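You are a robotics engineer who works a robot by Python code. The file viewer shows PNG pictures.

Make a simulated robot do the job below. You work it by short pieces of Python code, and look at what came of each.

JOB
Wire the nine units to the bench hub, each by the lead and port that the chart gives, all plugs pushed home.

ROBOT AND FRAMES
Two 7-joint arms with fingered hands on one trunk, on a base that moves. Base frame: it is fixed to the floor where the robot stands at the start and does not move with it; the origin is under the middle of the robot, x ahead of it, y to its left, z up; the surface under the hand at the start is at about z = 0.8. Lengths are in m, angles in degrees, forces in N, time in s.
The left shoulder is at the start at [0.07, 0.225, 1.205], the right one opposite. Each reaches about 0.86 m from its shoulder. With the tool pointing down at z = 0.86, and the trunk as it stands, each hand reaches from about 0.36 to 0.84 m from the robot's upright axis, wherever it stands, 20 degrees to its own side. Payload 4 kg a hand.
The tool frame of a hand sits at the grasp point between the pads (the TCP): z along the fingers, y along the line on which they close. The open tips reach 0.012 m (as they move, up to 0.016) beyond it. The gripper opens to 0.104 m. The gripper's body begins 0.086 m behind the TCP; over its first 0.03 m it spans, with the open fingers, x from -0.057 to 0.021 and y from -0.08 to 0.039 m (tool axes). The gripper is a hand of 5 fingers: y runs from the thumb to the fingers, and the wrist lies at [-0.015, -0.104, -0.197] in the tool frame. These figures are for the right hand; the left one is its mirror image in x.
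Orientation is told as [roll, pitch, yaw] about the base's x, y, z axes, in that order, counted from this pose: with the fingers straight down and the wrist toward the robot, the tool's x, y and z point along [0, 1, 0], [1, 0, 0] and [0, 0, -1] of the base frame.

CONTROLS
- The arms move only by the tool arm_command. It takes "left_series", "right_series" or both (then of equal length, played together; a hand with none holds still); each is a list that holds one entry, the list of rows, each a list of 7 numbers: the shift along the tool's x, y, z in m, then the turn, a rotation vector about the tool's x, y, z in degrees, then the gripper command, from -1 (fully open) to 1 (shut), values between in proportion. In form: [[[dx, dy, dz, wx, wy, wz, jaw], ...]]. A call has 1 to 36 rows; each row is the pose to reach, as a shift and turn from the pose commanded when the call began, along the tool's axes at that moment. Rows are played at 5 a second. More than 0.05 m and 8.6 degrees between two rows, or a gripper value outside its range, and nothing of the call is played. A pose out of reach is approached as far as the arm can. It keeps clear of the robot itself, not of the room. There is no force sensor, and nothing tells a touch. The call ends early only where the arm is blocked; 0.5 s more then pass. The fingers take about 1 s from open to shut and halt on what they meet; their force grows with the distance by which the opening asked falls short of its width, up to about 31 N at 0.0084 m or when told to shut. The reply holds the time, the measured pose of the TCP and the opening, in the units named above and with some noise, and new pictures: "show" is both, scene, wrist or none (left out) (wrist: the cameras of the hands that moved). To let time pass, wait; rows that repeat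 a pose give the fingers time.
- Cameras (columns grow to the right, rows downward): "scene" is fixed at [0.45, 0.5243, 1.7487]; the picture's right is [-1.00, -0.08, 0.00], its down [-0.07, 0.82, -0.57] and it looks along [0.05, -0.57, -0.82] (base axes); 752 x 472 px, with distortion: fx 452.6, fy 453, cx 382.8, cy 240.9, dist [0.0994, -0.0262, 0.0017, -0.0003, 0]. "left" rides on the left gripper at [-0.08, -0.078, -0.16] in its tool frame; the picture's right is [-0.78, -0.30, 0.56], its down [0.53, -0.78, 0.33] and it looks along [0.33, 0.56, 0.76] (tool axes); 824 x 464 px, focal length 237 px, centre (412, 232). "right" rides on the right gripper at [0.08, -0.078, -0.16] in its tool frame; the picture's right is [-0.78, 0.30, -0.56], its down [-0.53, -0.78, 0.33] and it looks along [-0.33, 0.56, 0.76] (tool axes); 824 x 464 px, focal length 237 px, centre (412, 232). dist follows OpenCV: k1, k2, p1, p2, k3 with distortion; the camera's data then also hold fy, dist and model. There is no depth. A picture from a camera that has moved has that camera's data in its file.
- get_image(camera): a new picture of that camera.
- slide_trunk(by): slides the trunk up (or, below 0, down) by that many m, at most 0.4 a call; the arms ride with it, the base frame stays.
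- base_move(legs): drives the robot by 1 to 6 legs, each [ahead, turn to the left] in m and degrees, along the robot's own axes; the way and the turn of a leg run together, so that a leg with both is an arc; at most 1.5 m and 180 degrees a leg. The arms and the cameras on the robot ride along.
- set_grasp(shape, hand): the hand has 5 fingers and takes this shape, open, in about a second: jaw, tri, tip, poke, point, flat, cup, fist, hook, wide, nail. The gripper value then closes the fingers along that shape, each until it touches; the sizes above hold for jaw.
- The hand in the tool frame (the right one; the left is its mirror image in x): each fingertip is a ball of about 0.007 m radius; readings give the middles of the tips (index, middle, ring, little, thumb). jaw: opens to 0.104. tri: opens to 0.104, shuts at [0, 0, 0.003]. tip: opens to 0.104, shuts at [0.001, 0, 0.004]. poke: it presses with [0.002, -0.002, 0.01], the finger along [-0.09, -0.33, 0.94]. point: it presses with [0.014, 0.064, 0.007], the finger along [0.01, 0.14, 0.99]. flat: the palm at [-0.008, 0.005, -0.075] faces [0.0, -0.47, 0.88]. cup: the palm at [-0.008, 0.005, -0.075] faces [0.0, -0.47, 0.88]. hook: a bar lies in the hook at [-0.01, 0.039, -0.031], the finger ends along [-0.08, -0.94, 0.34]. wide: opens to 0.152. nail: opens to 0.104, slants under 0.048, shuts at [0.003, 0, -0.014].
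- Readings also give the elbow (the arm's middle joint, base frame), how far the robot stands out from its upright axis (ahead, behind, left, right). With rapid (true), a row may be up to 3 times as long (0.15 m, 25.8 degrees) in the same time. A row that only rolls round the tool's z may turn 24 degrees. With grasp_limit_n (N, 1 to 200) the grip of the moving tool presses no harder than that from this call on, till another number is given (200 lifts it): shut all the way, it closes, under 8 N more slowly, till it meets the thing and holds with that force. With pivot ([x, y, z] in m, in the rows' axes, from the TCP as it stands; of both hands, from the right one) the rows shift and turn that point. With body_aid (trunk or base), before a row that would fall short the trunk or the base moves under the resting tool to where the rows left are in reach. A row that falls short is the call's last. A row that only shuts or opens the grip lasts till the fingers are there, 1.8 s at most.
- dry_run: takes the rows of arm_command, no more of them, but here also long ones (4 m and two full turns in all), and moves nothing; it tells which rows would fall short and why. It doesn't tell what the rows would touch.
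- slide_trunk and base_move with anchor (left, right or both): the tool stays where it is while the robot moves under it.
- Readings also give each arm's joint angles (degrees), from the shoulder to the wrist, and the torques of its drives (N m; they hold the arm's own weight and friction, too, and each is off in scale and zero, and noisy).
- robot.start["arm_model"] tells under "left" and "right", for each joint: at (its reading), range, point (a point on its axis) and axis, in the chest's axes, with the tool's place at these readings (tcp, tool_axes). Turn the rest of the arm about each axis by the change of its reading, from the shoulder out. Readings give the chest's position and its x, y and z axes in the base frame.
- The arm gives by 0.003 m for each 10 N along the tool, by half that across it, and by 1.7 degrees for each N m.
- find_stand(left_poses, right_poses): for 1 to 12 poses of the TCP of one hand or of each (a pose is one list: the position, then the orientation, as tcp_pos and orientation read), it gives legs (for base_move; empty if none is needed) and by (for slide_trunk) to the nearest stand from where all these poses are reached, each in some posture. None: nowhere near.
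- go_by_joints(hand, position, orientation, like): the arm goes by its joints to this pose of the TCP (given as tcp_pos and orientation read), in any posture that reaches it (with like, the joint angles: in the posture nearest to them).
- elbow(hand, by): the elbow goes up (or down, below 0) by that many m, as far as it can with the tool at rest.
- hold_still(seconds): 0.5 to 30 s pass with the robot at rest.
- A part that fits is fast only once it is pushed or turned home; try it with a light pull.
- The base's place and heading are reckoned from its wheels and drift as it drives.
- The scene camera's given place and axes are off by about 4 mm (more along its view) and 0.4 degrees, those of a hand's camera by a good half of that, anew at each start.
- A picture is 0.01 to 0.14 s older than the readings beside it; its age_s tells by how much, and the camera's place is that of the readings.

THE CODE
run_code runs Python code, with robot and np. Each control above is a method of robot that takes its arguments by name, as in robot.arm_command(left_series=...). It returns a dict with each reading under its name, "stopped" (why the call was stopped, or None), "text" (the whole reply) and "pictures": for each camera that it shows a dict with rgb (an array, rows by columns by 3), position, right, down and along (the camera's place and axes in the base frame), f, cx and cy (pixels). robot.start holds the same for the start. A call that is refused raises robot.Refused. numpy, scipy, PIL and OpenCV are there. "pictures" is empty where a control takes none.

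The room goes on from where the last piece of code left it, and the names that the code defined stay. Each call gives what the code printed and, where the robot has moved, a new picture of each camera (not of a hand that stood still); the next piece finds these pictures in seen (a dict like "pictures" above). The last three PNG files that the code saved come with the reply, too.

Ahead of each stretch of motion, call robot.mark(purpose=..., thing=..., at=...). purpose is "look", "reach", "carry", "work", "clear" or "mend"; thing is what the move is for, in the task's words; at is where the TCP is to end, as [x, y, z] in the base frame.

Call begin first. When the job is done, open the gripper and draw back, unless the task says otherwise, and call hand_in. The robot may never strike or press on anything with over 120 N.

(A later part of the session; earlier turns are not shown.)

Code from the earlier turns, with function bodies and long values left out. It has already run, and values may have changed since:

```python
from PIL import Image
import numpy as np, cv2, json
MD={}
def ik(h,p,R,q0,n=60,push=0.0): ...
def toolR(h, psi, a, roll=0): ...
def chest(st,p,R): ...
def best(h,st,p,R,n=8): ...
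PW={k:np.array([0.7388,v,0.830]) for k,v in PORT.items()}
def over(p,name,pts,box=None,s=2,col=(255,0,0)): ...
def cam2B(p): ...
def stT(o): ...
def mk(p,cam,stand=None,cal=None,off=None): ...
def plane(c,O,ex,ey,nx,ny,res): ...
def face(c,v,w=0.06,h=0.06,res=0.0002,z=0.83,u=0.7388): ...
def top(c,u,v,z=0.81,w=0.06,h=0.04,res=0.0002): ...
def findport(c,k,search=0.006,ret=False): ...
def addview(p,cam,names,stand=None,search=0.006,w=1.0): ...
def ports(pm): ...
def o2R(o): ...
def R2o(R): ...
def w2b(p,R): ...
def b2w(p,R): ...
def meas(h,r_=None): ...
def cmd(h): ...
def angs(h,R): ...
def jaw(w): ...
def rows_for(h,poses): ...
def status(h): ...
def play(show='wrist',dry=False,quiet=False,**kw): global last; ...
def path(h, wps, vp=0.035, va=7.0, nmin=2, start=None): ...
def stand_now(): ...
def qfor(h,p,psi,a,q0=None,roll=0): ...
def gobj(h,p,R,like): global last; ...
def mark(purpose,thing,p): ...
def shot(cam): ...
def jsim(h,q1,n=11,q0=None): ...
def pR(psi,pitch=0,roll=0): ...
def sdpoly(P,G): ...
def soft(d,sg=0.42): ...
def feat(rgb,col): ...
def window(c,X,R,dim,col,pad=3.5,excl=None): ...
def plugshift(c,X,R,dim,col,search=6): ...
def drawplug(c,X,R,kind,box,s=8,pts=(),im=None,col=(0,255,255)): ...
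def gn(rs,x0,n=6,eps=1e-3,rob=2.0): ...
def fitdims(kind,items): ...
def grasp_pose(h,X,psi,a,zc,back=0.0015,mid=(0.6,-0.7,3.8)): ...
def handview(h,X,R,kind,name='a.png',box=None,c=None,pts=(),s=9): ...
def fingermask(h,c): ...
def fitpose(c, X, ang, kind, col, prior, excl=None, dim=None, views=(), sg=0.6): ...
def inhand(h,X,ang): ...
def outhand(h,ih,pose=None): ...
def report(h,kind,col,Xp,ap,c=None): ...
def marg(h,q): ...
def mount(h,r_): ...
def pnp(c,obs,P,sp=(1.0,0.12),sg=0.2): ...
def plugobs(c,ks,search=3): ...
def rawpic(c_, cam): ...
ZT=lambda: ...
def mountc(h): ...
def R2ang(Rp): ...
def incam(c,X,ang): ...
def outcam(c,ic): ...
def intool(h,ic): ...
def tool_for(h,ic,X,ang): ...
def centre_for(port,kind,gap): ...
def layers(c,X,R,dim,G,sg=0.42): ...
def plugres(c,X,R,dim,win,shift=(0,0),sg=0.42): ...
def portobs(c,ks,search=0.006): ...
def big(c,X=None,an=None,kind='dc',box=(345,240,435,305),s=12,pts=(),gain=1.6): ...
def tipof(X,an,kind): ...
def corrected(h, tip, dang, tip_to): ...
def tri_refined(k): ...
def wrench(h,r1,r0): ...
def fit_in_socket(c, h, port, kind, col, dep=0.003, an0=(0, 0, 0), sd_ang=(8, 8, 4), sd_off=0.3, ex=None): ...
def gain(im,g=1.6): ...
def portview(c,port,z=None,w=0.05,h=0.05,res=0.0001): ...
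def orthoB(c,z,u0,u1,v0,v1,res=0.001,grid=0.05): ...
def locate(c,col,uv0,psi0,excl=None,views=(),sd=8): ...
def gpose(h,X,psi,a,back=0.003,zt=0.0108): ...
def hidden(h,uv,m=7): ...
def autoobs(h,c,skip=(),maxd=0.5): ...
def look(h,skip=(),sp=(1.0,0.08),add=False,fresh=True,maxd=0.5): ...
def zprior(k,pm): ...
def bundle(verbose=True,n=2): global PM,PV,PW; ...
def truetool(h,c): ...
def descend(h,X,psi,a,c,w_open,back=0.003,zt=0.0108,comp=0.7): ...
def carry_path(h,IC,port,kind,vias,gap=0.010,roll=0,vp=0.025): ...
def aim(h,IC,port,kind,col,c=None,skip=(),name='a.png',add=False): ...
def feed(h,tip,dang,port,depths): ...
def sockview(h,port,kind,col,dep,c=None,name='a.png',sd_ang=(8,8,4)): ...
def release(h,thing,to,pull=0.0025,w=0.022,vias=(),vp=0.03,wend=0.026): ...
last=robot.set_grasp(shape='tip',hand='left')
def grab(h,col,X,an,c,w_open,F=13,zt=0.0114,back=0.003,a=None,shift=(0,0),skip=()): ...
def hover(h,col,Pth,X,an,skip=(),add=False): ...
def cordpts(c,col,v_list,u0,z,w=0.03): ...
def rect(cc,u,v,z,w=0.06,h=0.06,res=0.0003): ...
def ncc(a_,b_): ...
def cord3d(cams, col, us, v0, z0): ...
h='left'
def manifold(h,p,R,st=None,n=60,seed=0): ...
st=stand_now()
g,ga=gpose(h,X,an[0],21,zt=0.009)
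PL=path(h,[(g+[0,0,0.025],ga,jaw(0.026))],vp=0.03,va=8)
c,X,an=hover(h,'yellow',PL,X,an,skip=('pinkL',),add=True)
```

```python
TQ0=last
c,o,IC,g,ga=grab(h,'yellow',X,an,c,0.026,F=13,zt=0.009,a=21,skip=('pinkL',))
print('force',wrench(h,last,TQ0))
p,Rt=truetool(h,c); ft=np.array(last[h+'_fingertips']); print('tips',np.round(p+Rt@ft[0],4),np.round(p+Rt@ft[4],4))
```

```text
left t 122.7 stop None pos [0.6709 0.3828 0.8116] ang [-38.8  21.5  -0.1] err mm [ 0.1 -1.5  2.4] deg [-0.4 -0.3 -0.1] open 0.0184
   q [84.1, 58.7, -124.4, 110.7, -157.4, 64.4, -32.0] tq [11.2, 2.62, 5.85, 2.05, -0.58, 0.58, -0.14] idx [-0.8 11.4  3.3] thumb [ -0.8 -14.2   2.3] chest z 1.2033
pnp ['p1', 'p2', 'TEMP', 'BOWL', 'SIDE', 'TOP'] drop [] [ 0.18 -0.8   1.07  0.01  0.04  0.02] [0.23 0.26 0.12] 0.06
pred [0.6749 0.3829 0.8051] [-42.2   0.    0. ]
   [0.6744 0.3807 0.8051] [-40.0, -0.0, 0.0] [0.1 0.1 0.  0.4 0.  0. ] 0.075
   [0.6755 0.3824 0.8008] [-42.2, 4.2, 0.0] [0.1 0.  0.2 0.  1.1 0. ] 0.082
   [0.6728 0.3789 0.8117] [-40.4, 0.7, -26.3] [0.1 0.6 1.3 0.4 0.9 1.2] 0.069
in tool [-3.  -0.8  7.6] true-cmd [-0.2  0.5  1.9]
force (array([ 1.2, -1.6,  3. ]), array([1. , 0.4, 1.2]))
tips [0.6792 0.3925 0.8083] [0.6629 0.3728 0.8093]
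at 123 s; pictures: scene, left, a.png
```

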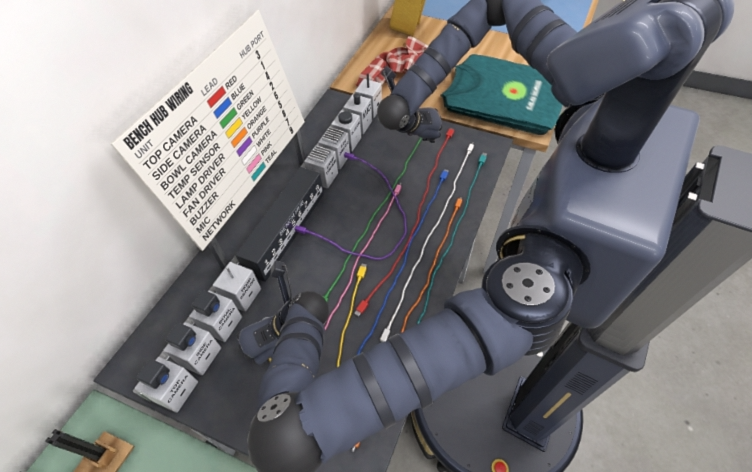

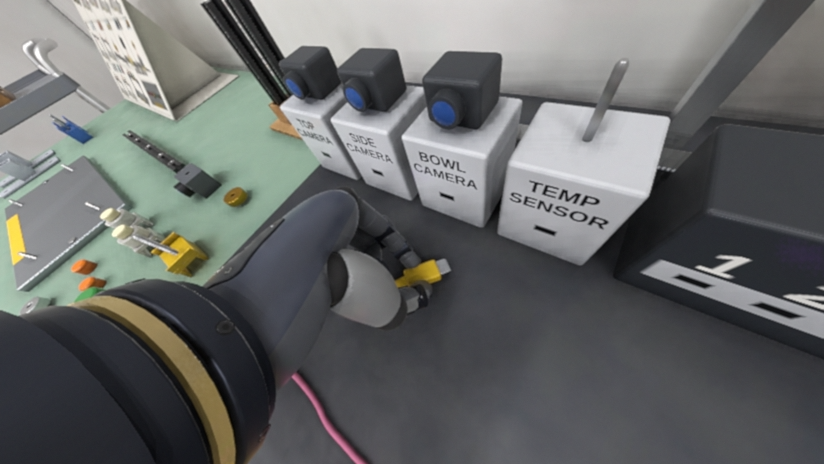

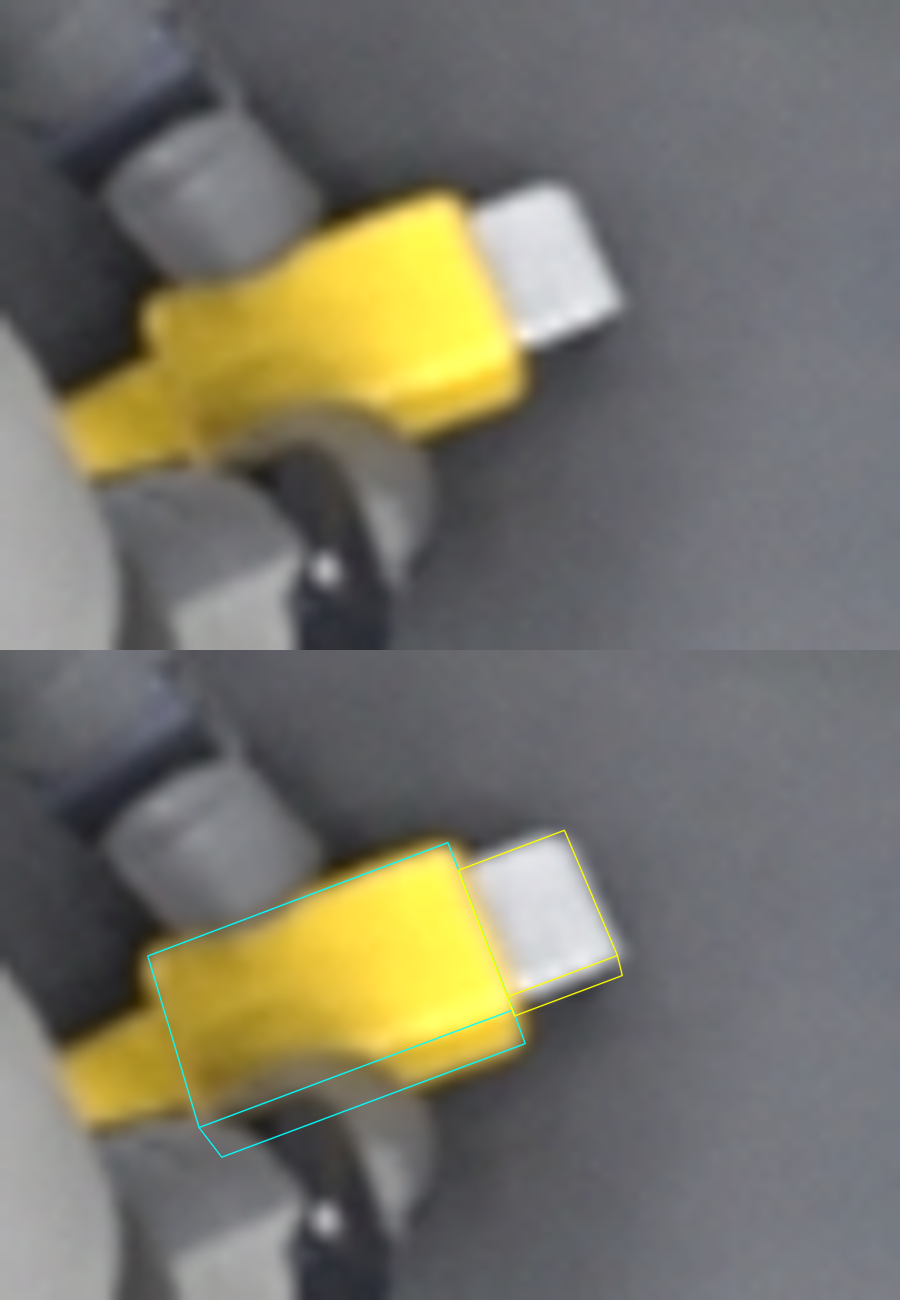

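```python
def tipinfo(h,c,X=None):
    p,Rt=truetool(h,c); ft=np.array(last[h+'_fingertips']); I,T=p+Rt@ft[0],p+Rt@ft[4]
    print('tips',np.round(I,4),np.round(T,4),'dist',round(np.linalg.norm(I-T)*1e3,1),'' if X is None else 'above plug centre %.1f %.1f'%((I[2]-X[2])*1e3,(T[2]-X[2])*1e3))
Rg=toolR(h,*ga)
play(left=[(g-[0,0,0.002],Rg,1),(g-[0,0,0.004],Rg,1),(g-[0,0,0.004],Rg,1),(g-[0,0,0.004],Rg,1)])
print('force',wrench(h,last,TQ0)); c=look(h,skip=('pinkL',)); c,o=report(h,'usb','yellow',*o[0],c); tipinfo(h,c,o[0][0]); print('true-cmd',np.round((truetool(h,c)[0]-cmd(h)[0])*1e3,1))
box=(389,240,479,305); Image.fromarray(np.vstack([big(c,box=box,s=10),big(c,*o[0],'usb',box=box,s=10)])).save('a.png')
print(np.round(intool(h,incam(c,*o[0]))[0]*1e3,1))
```

```text
left t 123.6 stop None pos [0.6705 0.3825 0.8114] ang [-38.9  21.6   0. ] err mm [-0.2 -1.8  6.2] deg [-0.4 -0.5 -0.2] open 0.0177
   q [83.8, 58.7, -124.3, 110.6, -157.7, 64.3, -31.7] tq [9.36, 2.77, 3.48, 2.05, -0.01, 0.24, -0.31] idx [-0.8 11.4  3.3] thumb [ -1.6 -12.3   1.8] chest z 1.2031
force (array([ 1.2, -1.3,  9. ]), array([1. , 0.4, 1.2]))
pnp ['p1', 'p2', 'TEMP', 'BOWL', 'SIDE', 'TOP'] drop [] [-1.46 -0.58  0.63  0.05 -0.06  0.04] [0.23 0.26 0.12] 0.06
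pred [0.6744 0.3807 0.8051] [-40.  -0.   0.]
   [0.6744 0.3807 0.8051] [-39.6, -0.0, 0.0] [0.1 0.1 0.  0.4 0.  0. ] 0.069
   [0.6743 0.3808 0.8055] [-40.0, -3.0, 0.0] [0.1 0.  0.2 0.  1.  0. ] 0.065
   [0.6735 0.38   0.8077] [-38.2, -5.3, 2.7] [0.1 0.6 1.2 0.6 1.4 2. ] 0.059
tips [0.679  0.3922 0.8081] [0.6643 0.3737 0.8098] dist 23.8 above plug centre 3.0 4.7
true-cmd [-0.4  0.3  5.7]
[-3.1 -0.5  7.4]
at 124 s; pictures: scene, a.png
```

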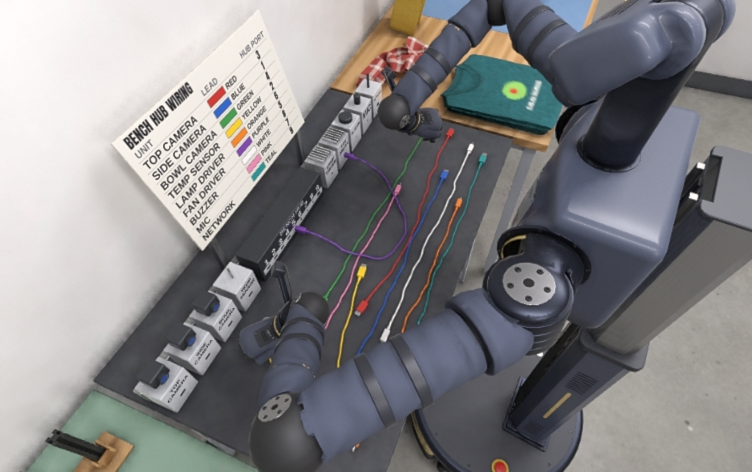

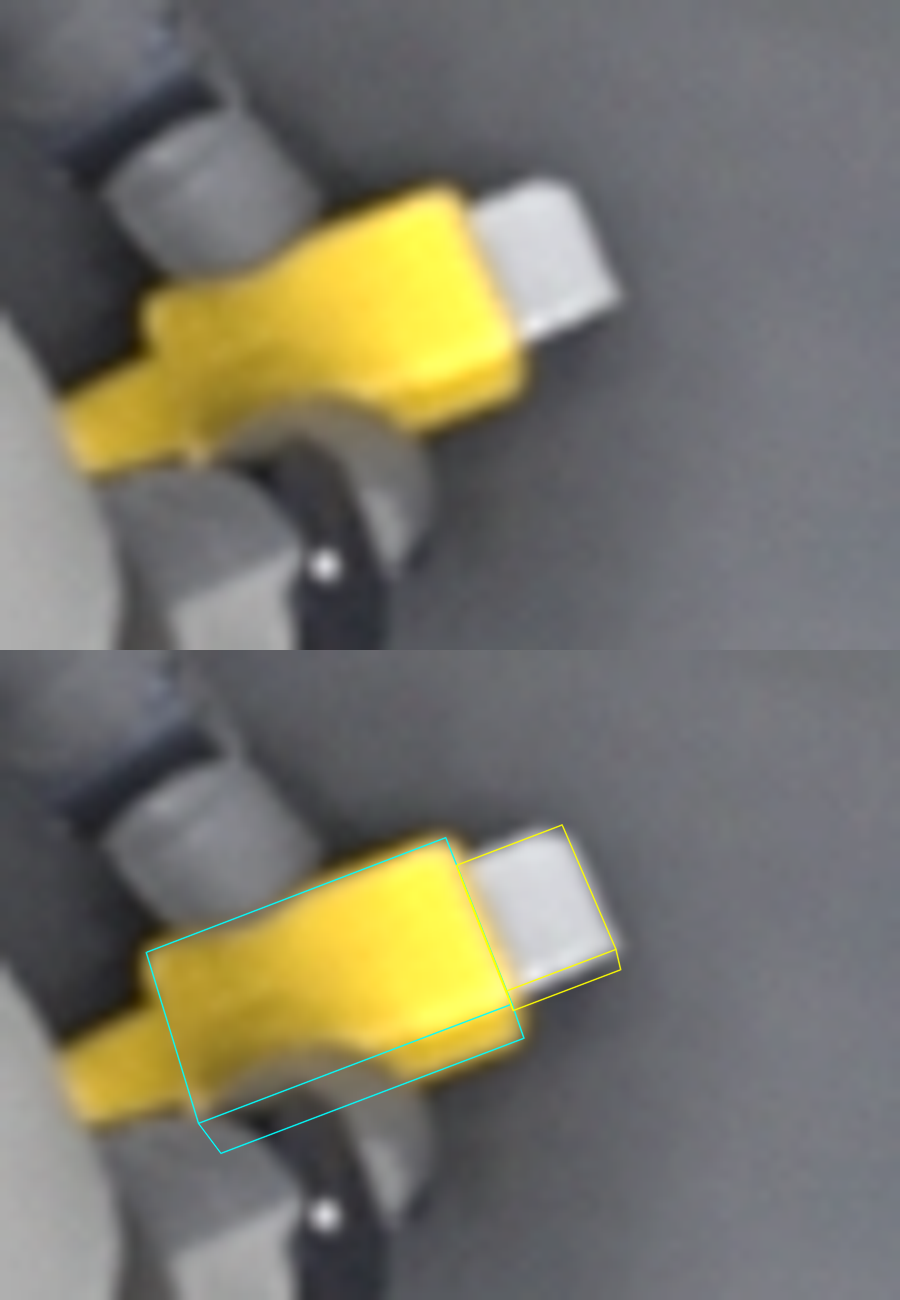

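```python
Rg=toolR(h,ga[0],ga[1],4); gz=g-[0,0,0.004]
play(left=[(gz,Rg,jaw(0.019)),(gz,Rg,jaw(0.019))],show='none',quiet=True)
play(left=[(gz,Rg,1),(gz,Rg,1)],grasp_limit_n=13)
print('force',wrench(h,last,TQ0)); c=look(h,skip=('pinkL',)); c,o=report(h,'usb','yellow',*o[0],c); tipinfo(h,c,o[0][0]); print('true-cmd',np.round((truetool(h,c)[0]-cmd(h)[0])*1e3,1))
Image.fromarray(np.vstack([big(c,box=box,s=10),big(c,*o[0],'usb',box=box,s=10)])).save('a.png')
print(np.round(intool(h,incam(c,*o[0]))[0]*1e3,1))
```

```text
left t 125.4 stop None pos [0.671  0.384  0.8117] ang [-38.9  21.2   3.7] err mm [ 0.2 -0.3  6.5] deg [-0.4  0.  -0.2] open 0.0181
   q [82.9, 57.2, -124.6, 111.1, -160.9, 68.4, -30.2] tq [9.42, 2.53, 3.51, 1.59, -0.09, 0.19, -0.23] idx [-2.1 13.2  3.9] thumb [ -2.  -12.6   2.2] chest z 1.203
force (array([-0.4, -1.6,  9.7]), array([1. , 0.4, 1.1]))
pnp ['p1', 'p2', 'TEMP', 'BOWL', 'SIDE', 'TOP'] drop [] [-0.62  0.03  1.61 -0.03 -0.   -0.03] [0.23 0.26 0.12] 0.04
pred [0.6744 0.3807 0.8051] [-39.6  -0.    0. ]
   [0.6755 0.3805 0.8051] [-40.2, -0.0, 0.0] [0.1 0.1 0.  0.4 0.  0. ] 0.072
   [0.675  0.3802 0.8066] [-39.6, -4.9, 0.0] [0.1 0.  0.2 0.  0.7 0. ] 0.06
   [0.6744 0.3797 0.8079] [-37.9, -6.8, 5.7] [0.1 0.6 1.1 0.7 1.3 1.8] 0.056
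tips [0.6812 0.3923 0.8091] [0.6644 0.3726 0.809 ] dist 25.9 above plug centre 4.0 3.9
true-cmd [-0.6 -0.3  5.9]
[-3.7  0.3  7.9]
at 125 s; pictures: scene, left, a.png
```

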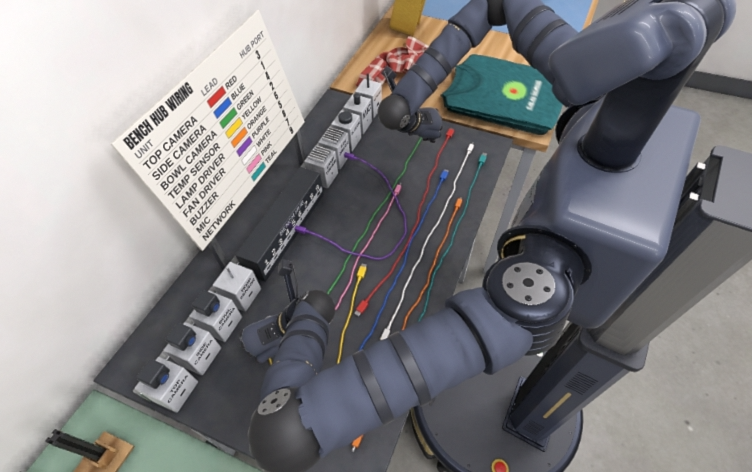

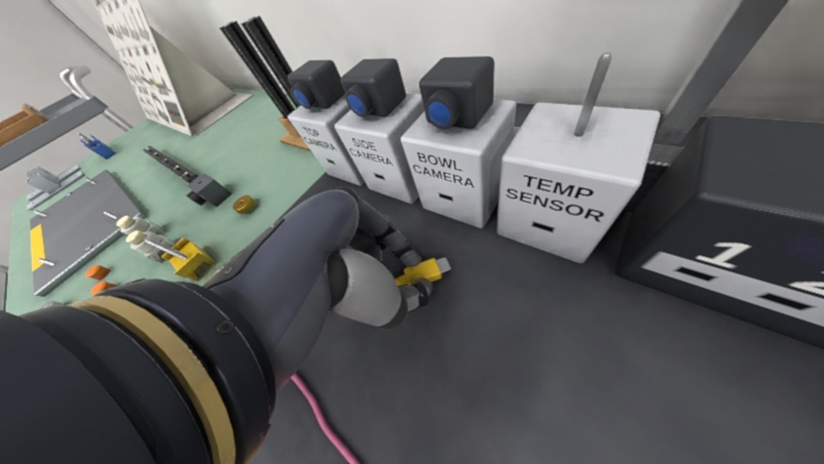

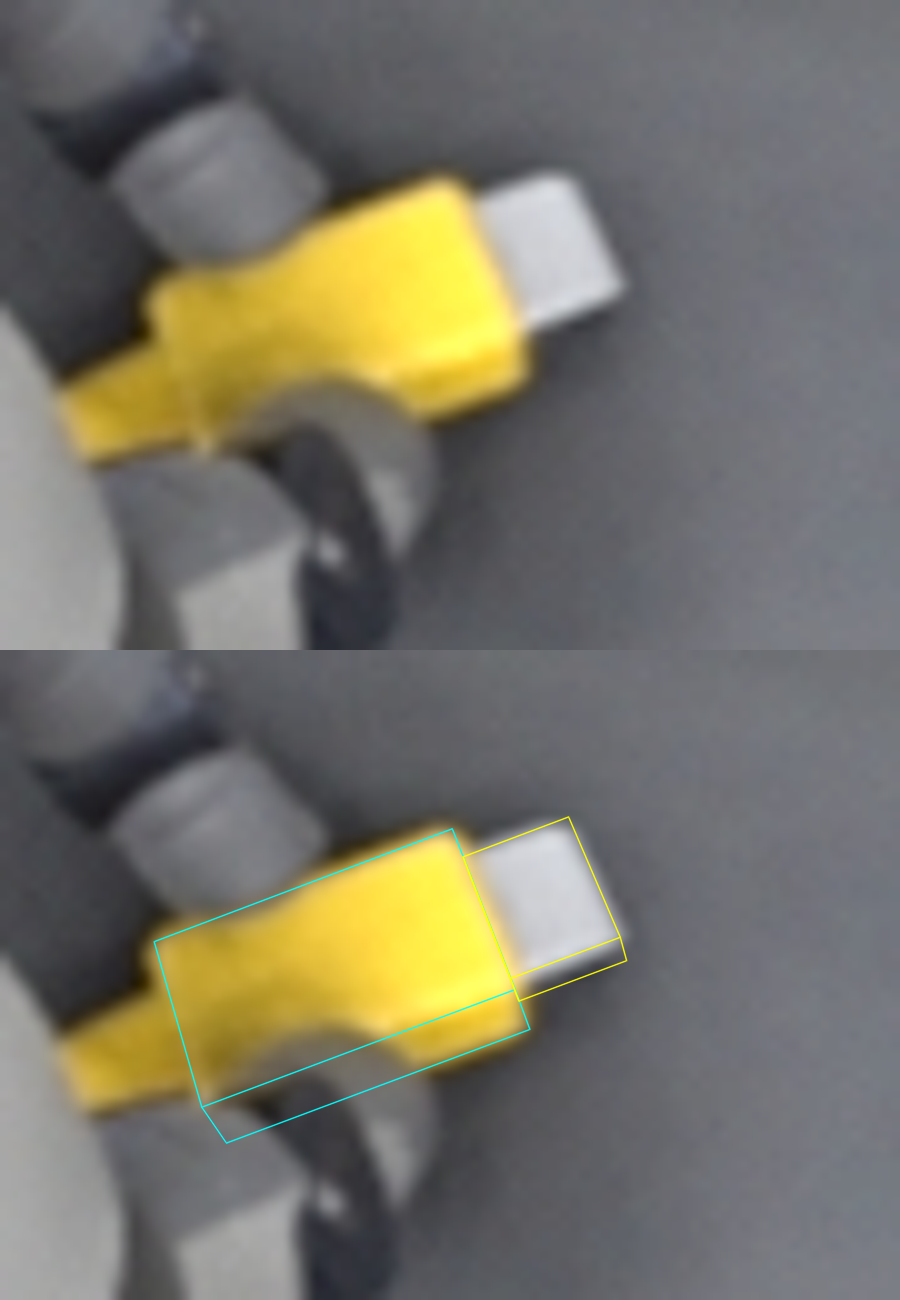

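```python
mark('carry','yellow plug',PW['TEMP']-[0.03,0,0])
play(left=[(g+[0,0,0.0005],Rg,1),(g+[0,0,0.002],Rg,1)])
print('force',wrench(h,last,TQ0)); c=look(h,skip=('pinkL',)); c,o=report(h,'usb','yellow',*o[0],c); tipinfo(h,c,o[0][0]); print('true-cmd',np.round((truetool(h,c)[0]-cmd(h)[0])*1e3,1))
Image.fromarray(np.vstack([big(c,box=box,s=10),big(c,*o[0],'usb',box=box,s=10)])).save('a.png')
IC=incam(c,*o[0]); print(np.round(intool(h,IC)[0]*1e3,1)); cref=c
```

```text
left t 126.3 stop None pos [0.6704 0.3849 0.8127] ang [-39.   20.9   3.8] err mm [-0.4  0.6  1.5] deg [-0.1  0.2 -0.3] open 0.0174
   q [83.1, 57.4, -124.6, 111.4, -160.6, 68.8, -30.6] tq [12.19, 2.2, 7.14, 2.03, -0.78, 0.74, -0.08] idx [-1.7 13.3  2.6] thumb [ -1.6 -12.5   2.6] chest z 1.2033
force (array([ 1.3, -1.6,  0. ]), array([1. , 0.4, 1.1]))
pnp ['p1', 'p2', 'TEMP', 'BOWL', 'SIDE', 'TOP'] drop [] [-0.68 -1.03  1.33 -0.01  0.03 -0.01] [0.23 0.26 0.12] 0.06
pred [0.6755 0.3805 0.8051] [-40.2  -0.    0. ]
   [0.6762 0.3823 0.8051] [-39.4, -0.0, 0.0] [0.1 0.1 0.  0.4 0.  0. ] 0.07
   [0.675  0.3809 0.809 ] [-40.2, -3.3, 0.0] [0.1 0.  0.2 0.  0.8 0. ] 0.061
   [0.6752 0.3815 0.8078] [-37.6, -6.5, 3.4] [0.1 0.6 1.1 0.6 1.3 1.7] 0.055
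tips [0.6814 0.3945 0.811 ] [0.6651 0.3746 0.8093] dist 25.8 above plug centre 6.0 4.2
true-cmd [0.3 1.4 0.8]
[-3.3  0.2  8.7]
at 126 s; pictures: scene, a.png
```

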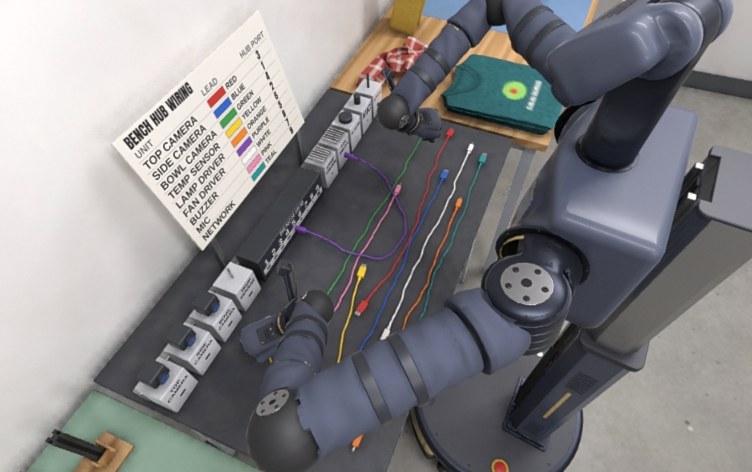

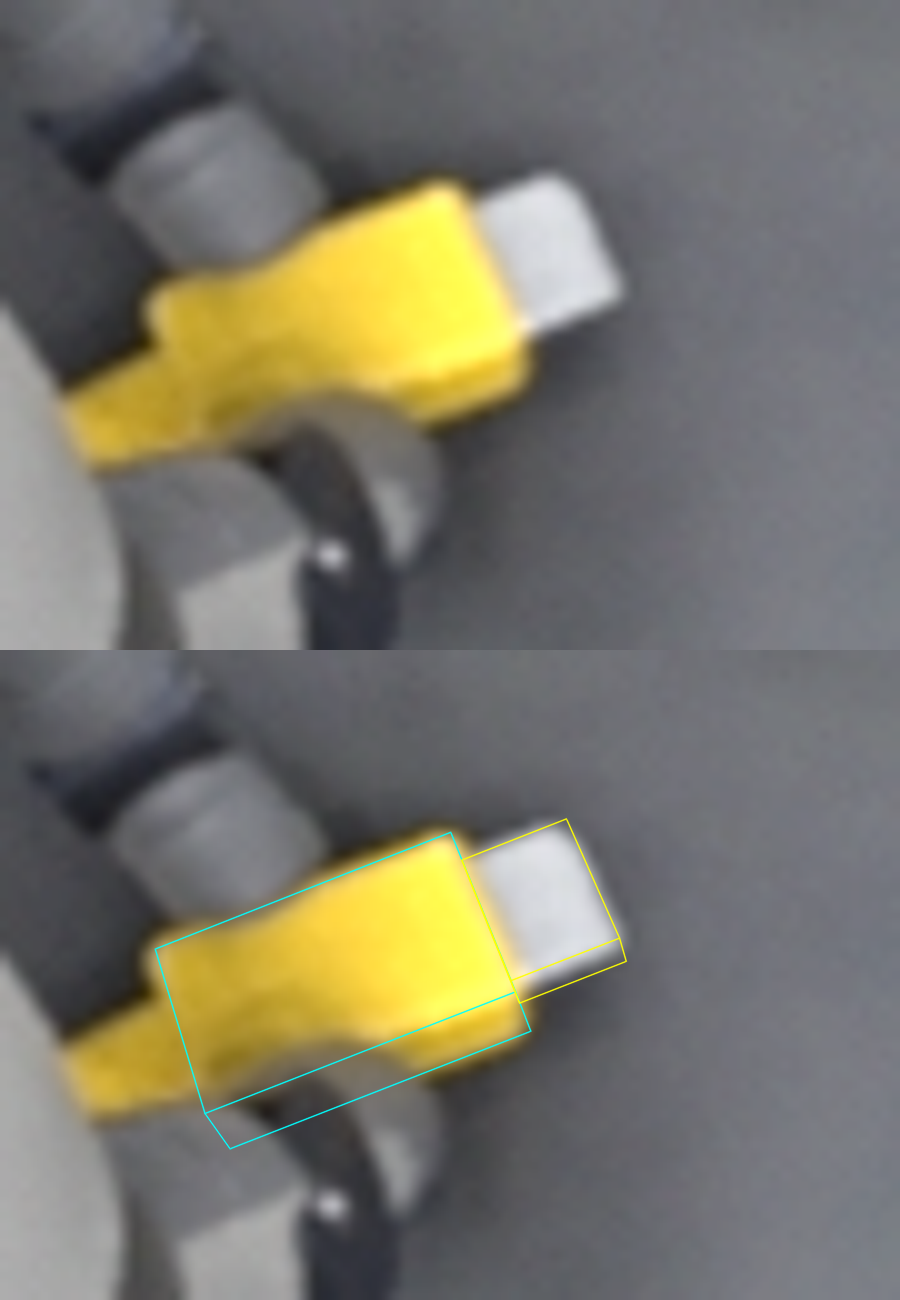

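```python
X_,an_,sd,rms=fitpose(c,o[0][0]+[0,0,0.001],(o[0][1][0],-1,0),'usb','yellow',[5,5,0.01,10,0.01,0.01],fingermask(h,c)); IC=incam(c,X_,an_); print(np.round(intool(h,IC)[0]*1e3,1),an_)
p0,R0=cmd(h)
Pth,d=carry_path(h,IC,'TEMP','usb',[(p0+[0,-0.008,0.018],(ga[0]+5,ga[1],4))],gap=0.006)
if 'every row' in d['text']:
    play(left=Pth); c,o=aim(h,IC,'TEMP','usb','yellow',skip=('pinkL',))
```

```text
[-3.6 -0.2  7.7] [-3.91604640e+01 -1.00034093e+00  5.76020526e-05]
11 rows: every row is in reach
left fingertips at the last pose, as now bent (base frame): [[0.797, 0.078, 0.836], [0.762, 0.07, 0.888], [0.743, 0.074, 0.889], [0.731, 0.077, 0.889], [0.79, 0.053, 0.835]]
[0.7028 0.3113 0.837 ] [ 0.3 21.9  3.8]
left t 128.8 stop None pos [0.7021 0.3113 0.8375] ang [ 0.3 21.9  3.5] err mm [-0.7 -0.   0.5] deg [-0.3 -0.   0.1] open 0.0167
   q [78.0, 32.6, -108.3, 93.2, -132.9, 100.5, -9.2] tq [17.01, 3.03, 7.87, 2.74, -0.72, 0.77, 0.0] idx [ 0.  14.   4.3] thumb [ -0.7 -12.8   1.5] chest z 1.2034
pnp ['p1', 'p2', 'orangeL'] drop ['TEMP'] [ 0.11 -0.41 -0.38  0.01 -0.07 -0.01] [0.33 0.34 0.3 ] 0.05
  tip-port [-7.4  0.2  0.3] ang [-1.4, -0.1, -0.1] shift [-0.5  0.1 -0. ] 0.061
  tip-port [-7.6  0.8 -1.2] ang [-0.4, -3.0, 0.1] shift [-0.7  0.3 -0.4] 0.057
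  pred tip-port [-6.9  0.7  0.3] [0.0, -0.1, -0.1] true-cmd [-0.9  0.7  0.4]
at 129 s; pictures: scene, left, a.png
```

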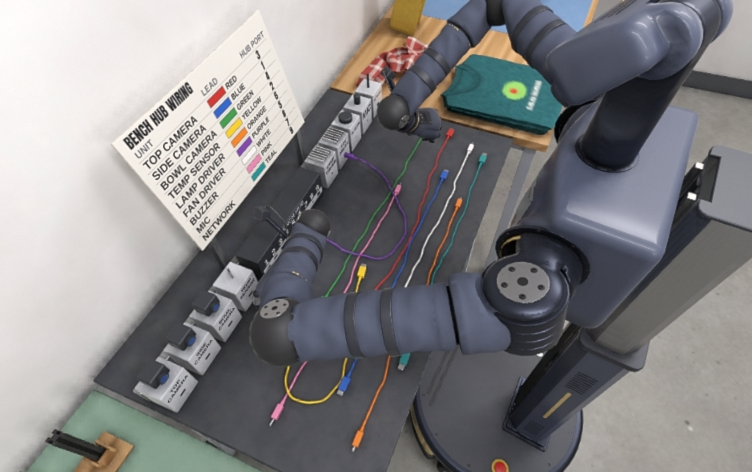

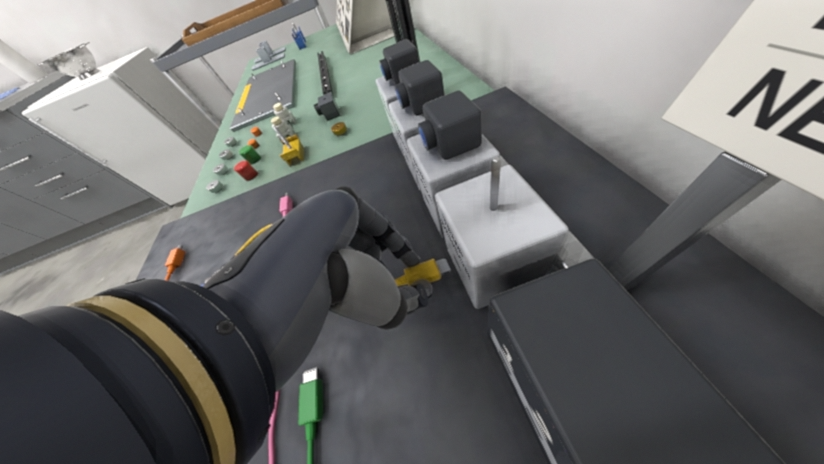

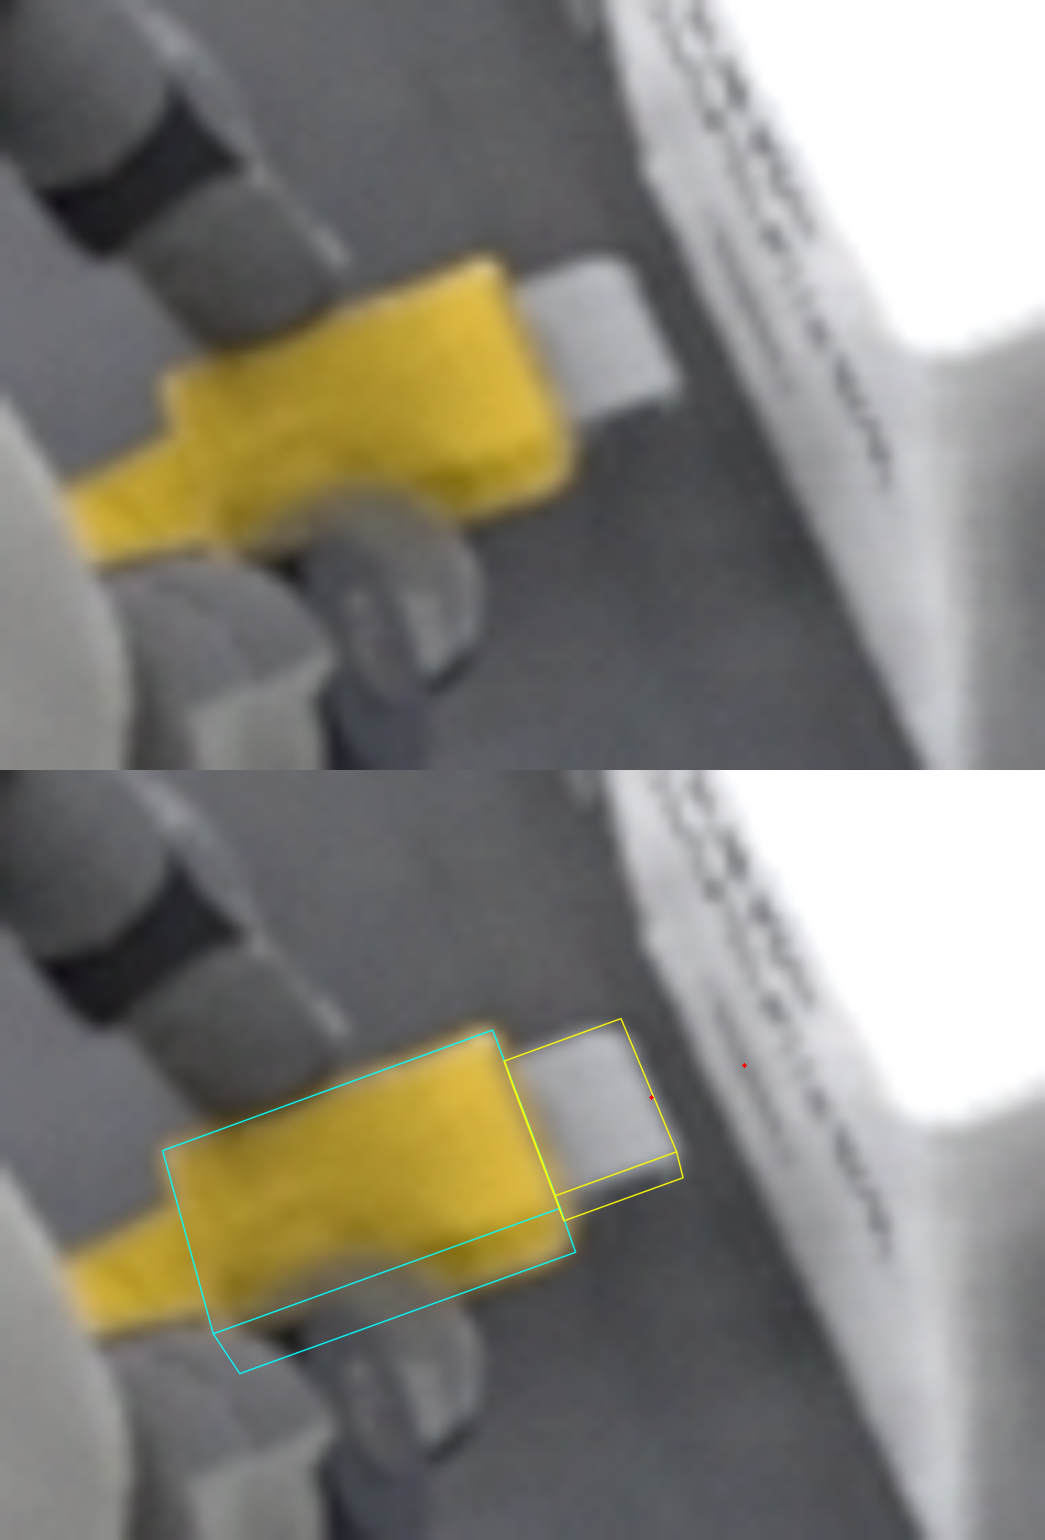

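```python
TQ0=last; mark('work','yellow plug into TEMP SENSOR',PW['TEMP']-[0.017,0,-0.006])
tip=PW['TEMP']+np.array([-7.5,0.4,-0.3])*1e-3
Pth=feed(h,tip,(0.7,0.8,0),'TEMP',[-0.004,-0.001,0.003,0.007])
play(left=Pth)
c,Xs,as_,dep=sockview(h,'TEMP','usb','yellow',0.003,c=look(h,skip=('pinkL','TEMP')))
```

```text
left t 130.1 stop None pos [0.7185 0.31   0.8381] ang [ 1.2 22.5  3.8] err mm [ 1.3 -0.6  1.2] deg [0.  0.2 0.2] open 0.013
   q [77.9, 31.0, -108.1, 89.3, -133.0, 99.6, -10.1] tq [17.46, 2.05, 7.75, 2.45, -0.84, 0.78, -0.03] idx [-1.2 12.3  3.9] thumb [-2.6 -9.8  1.8] chest z 1.2034
pnp ['orangeL'] drop [] [ 0.53  0.38  0.51 -0.01  0.04 -0.02] [0.84 0.59 0.82] 0.03
socket fit: depth 4.0 of 9.5 off [-0.4  0. ] yaw,pitch,roll [-10.3   4.5  54.5] sd [0.1 0.3 0.3 0.7 0.9 1.5] rms 0.084
force [-0.4  0.1 -0.2] true-cmd [ 0.6 -0.4  0.8]
at 130 s; pictures: scene, left, a.png
```

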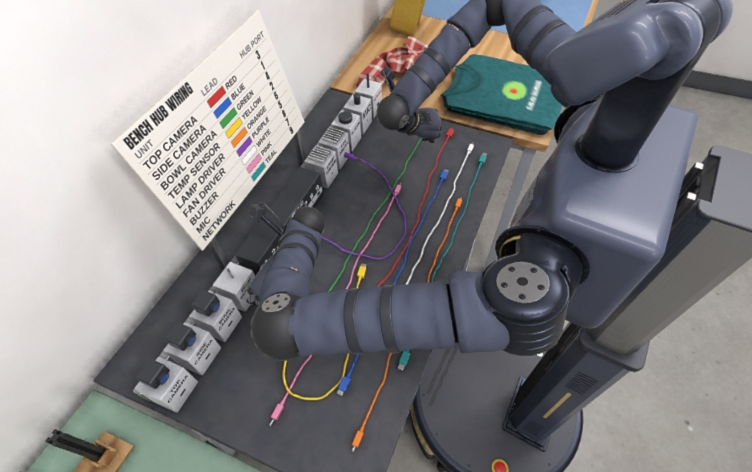

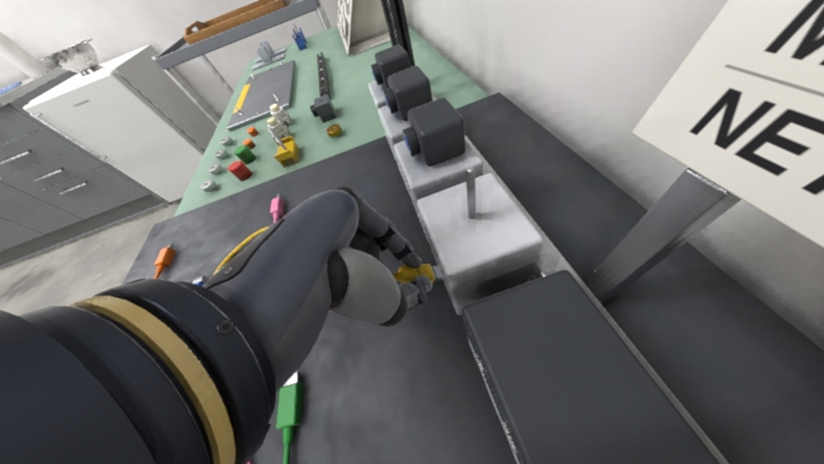

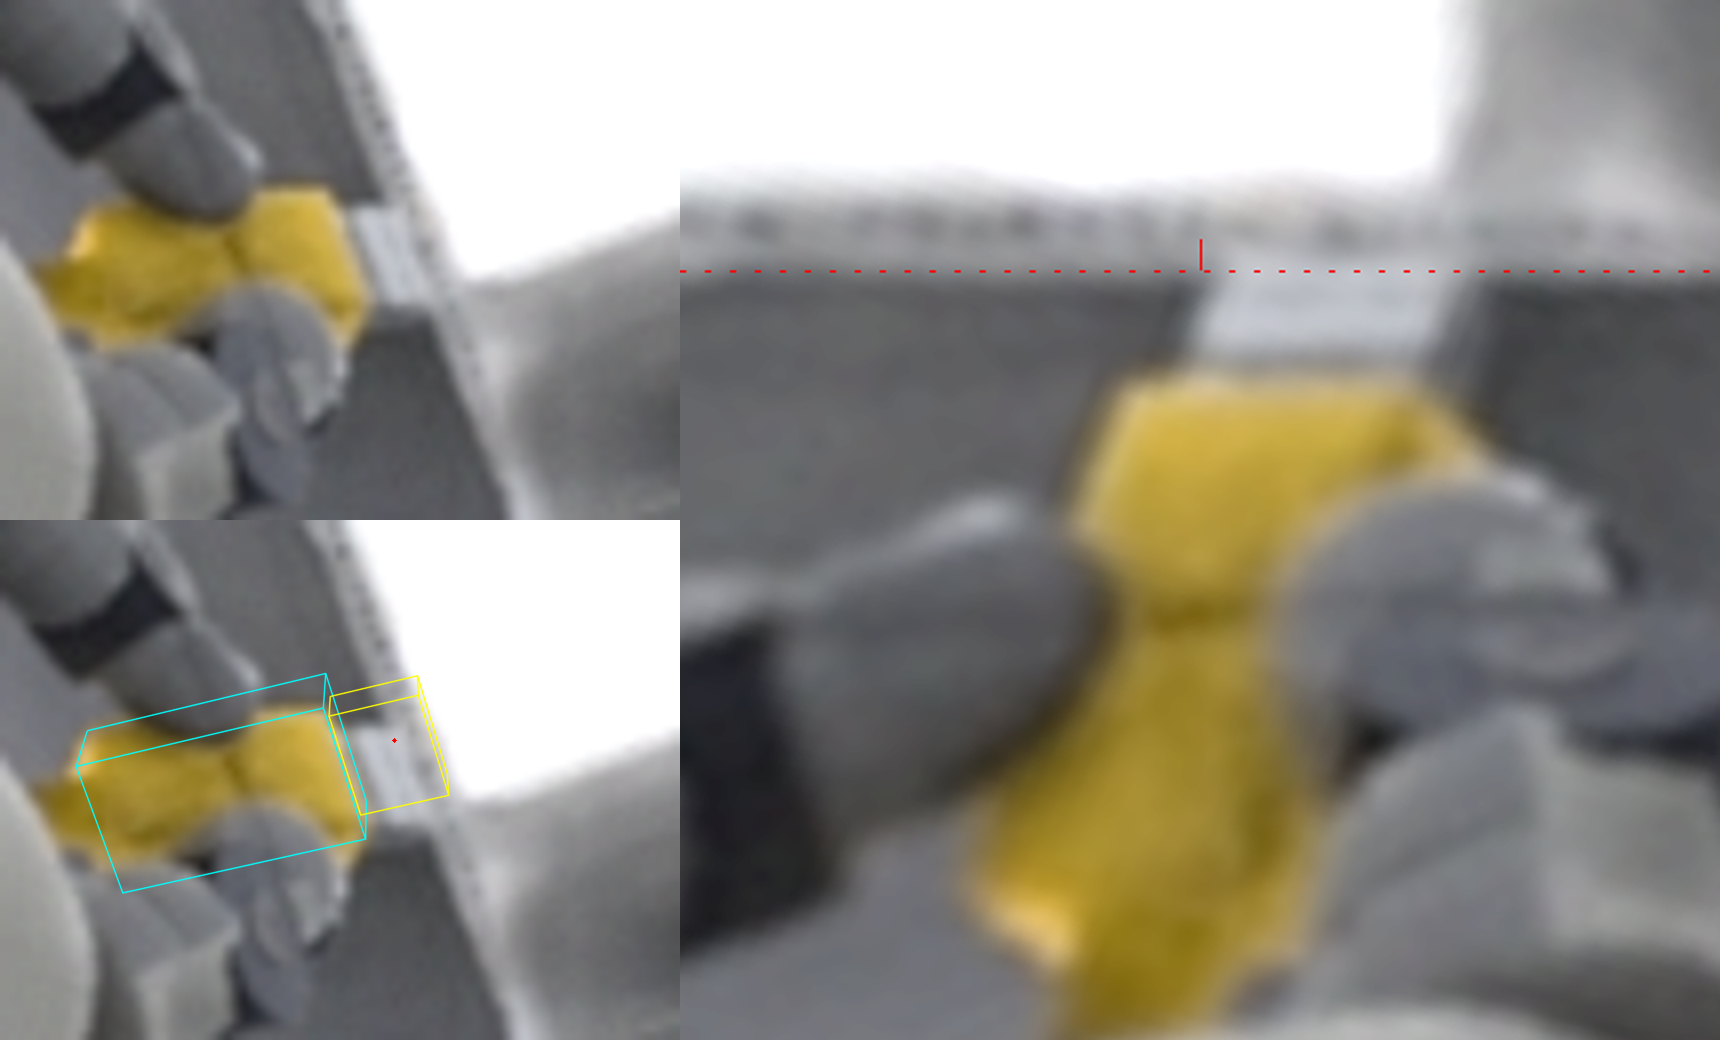

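```python
c=look(h,skip=('pinkL','TEMP'))
Image.fromarray(big(c,box=(379,225,484,320),s=10)).save('a.png')
best=[]
for pit in (-30,-45,-60,-75):
    Xg=cmd(h)[0]+np.array([0,0,-0.008])
    X_,an_,sd,rms=fitpose(c,Xg,(0,pit,0),'usb','yellow',[4,3,4,8,15,5],fingermask(h,c)); print(np.round(X_,4),np.round(an_,1),round(rms,3),np.round((tipof(X_,an_,'usb')-PW['TEMP'])*1e3,1))
```

```text
pnp ['orangeL'] drop [] [ 0.46  0.23  0.46 -0.01  0.03 -0.01] [0.83 0.59 0.82] 0.02
[0.7181 0.3117 0.831 ] [ -0.4 -26.6   1.4] 0.061 [  0.6   0.1 -10.5]
[0.718  0.3117 0.8309] [ -0.4 -26.6   1.4] 0.061 [  0.5   0.1 -10.6]
[0.7181 0.312  0.8304] [  0.3 -27.9   2.5] 0.067 [  0.4   0.6 -11.5]
[0.71   0.3094 0.8274] [  46.5 -110.6    0.3] 0.109 [-33.6  -7.9 -25.4]
at 130 s; pictures: a.png
```

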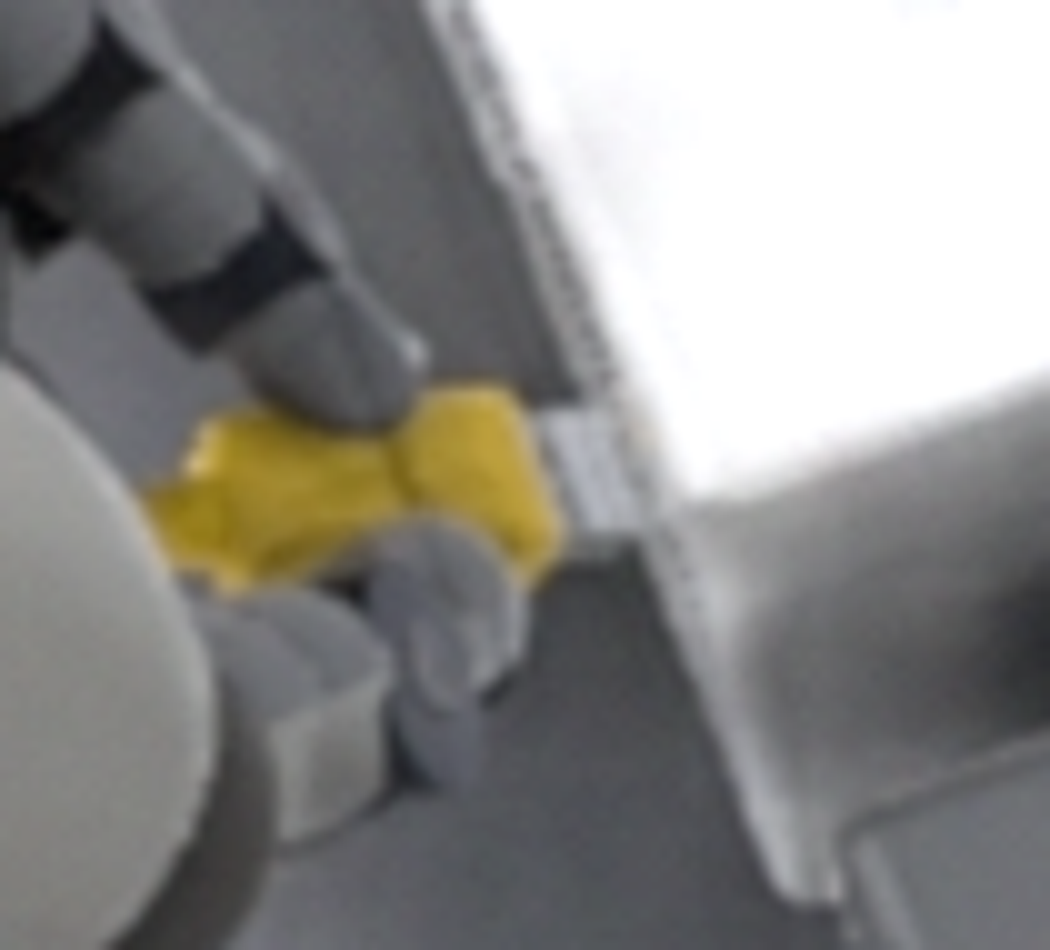

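```python
mark('mend','yellow plug',(0.665,0.311,0.813))
p0,R0=cmd(h); a0=angs(h,R0)
Pth=path(h,[(np.array([0.695,0.311,0.824]),a0,1),(np.array([0.668,0.311,0.8135]),a0,1)],vp=0.022)
pe=Pth[-1][0]
Pth+=[(pe,R0,jaw(0.026))]+path(h,[(pe+[0,0,0.035],(a0[0],a0[1]-6,2),jaw(0.028))],start=(pe,R0,jaw(0.026)))
play(left=Pth); c=look(h,skip=('pinkL',)); Image.fromarray(big(c,box=(359,215,504,340),s=8)).save('a.png')
```

```text
left t 132.9 stop None pos [0.6692 0.3105 0.8497] ang [ 1.2 16.7  1.8] err mm [ 1.2 -0.5  1.2] deg [-0.2 -0.   0.2] open 0.0276
   q [78.8, 35.4, -106.2, 99.0, -127.5, 103.9, -9.4] tq [16.44, 1.58, 8.31, 2.24, -0.7, 0.94, 0.0] idx [-0.4 19.8  3.2] thumb [ -0.5 -22.2   2.5] chest z 1.2034
pnp ['p1', 'p2', 'TEMP', 'BOWL', 'SIDE'] drop [] [-0.27 -0.6  -0.17  0.05 -0.04 -0.03] [0.29 0.31 0.18] 0.15
at 133 s; pictures: scene, left, a.png
```

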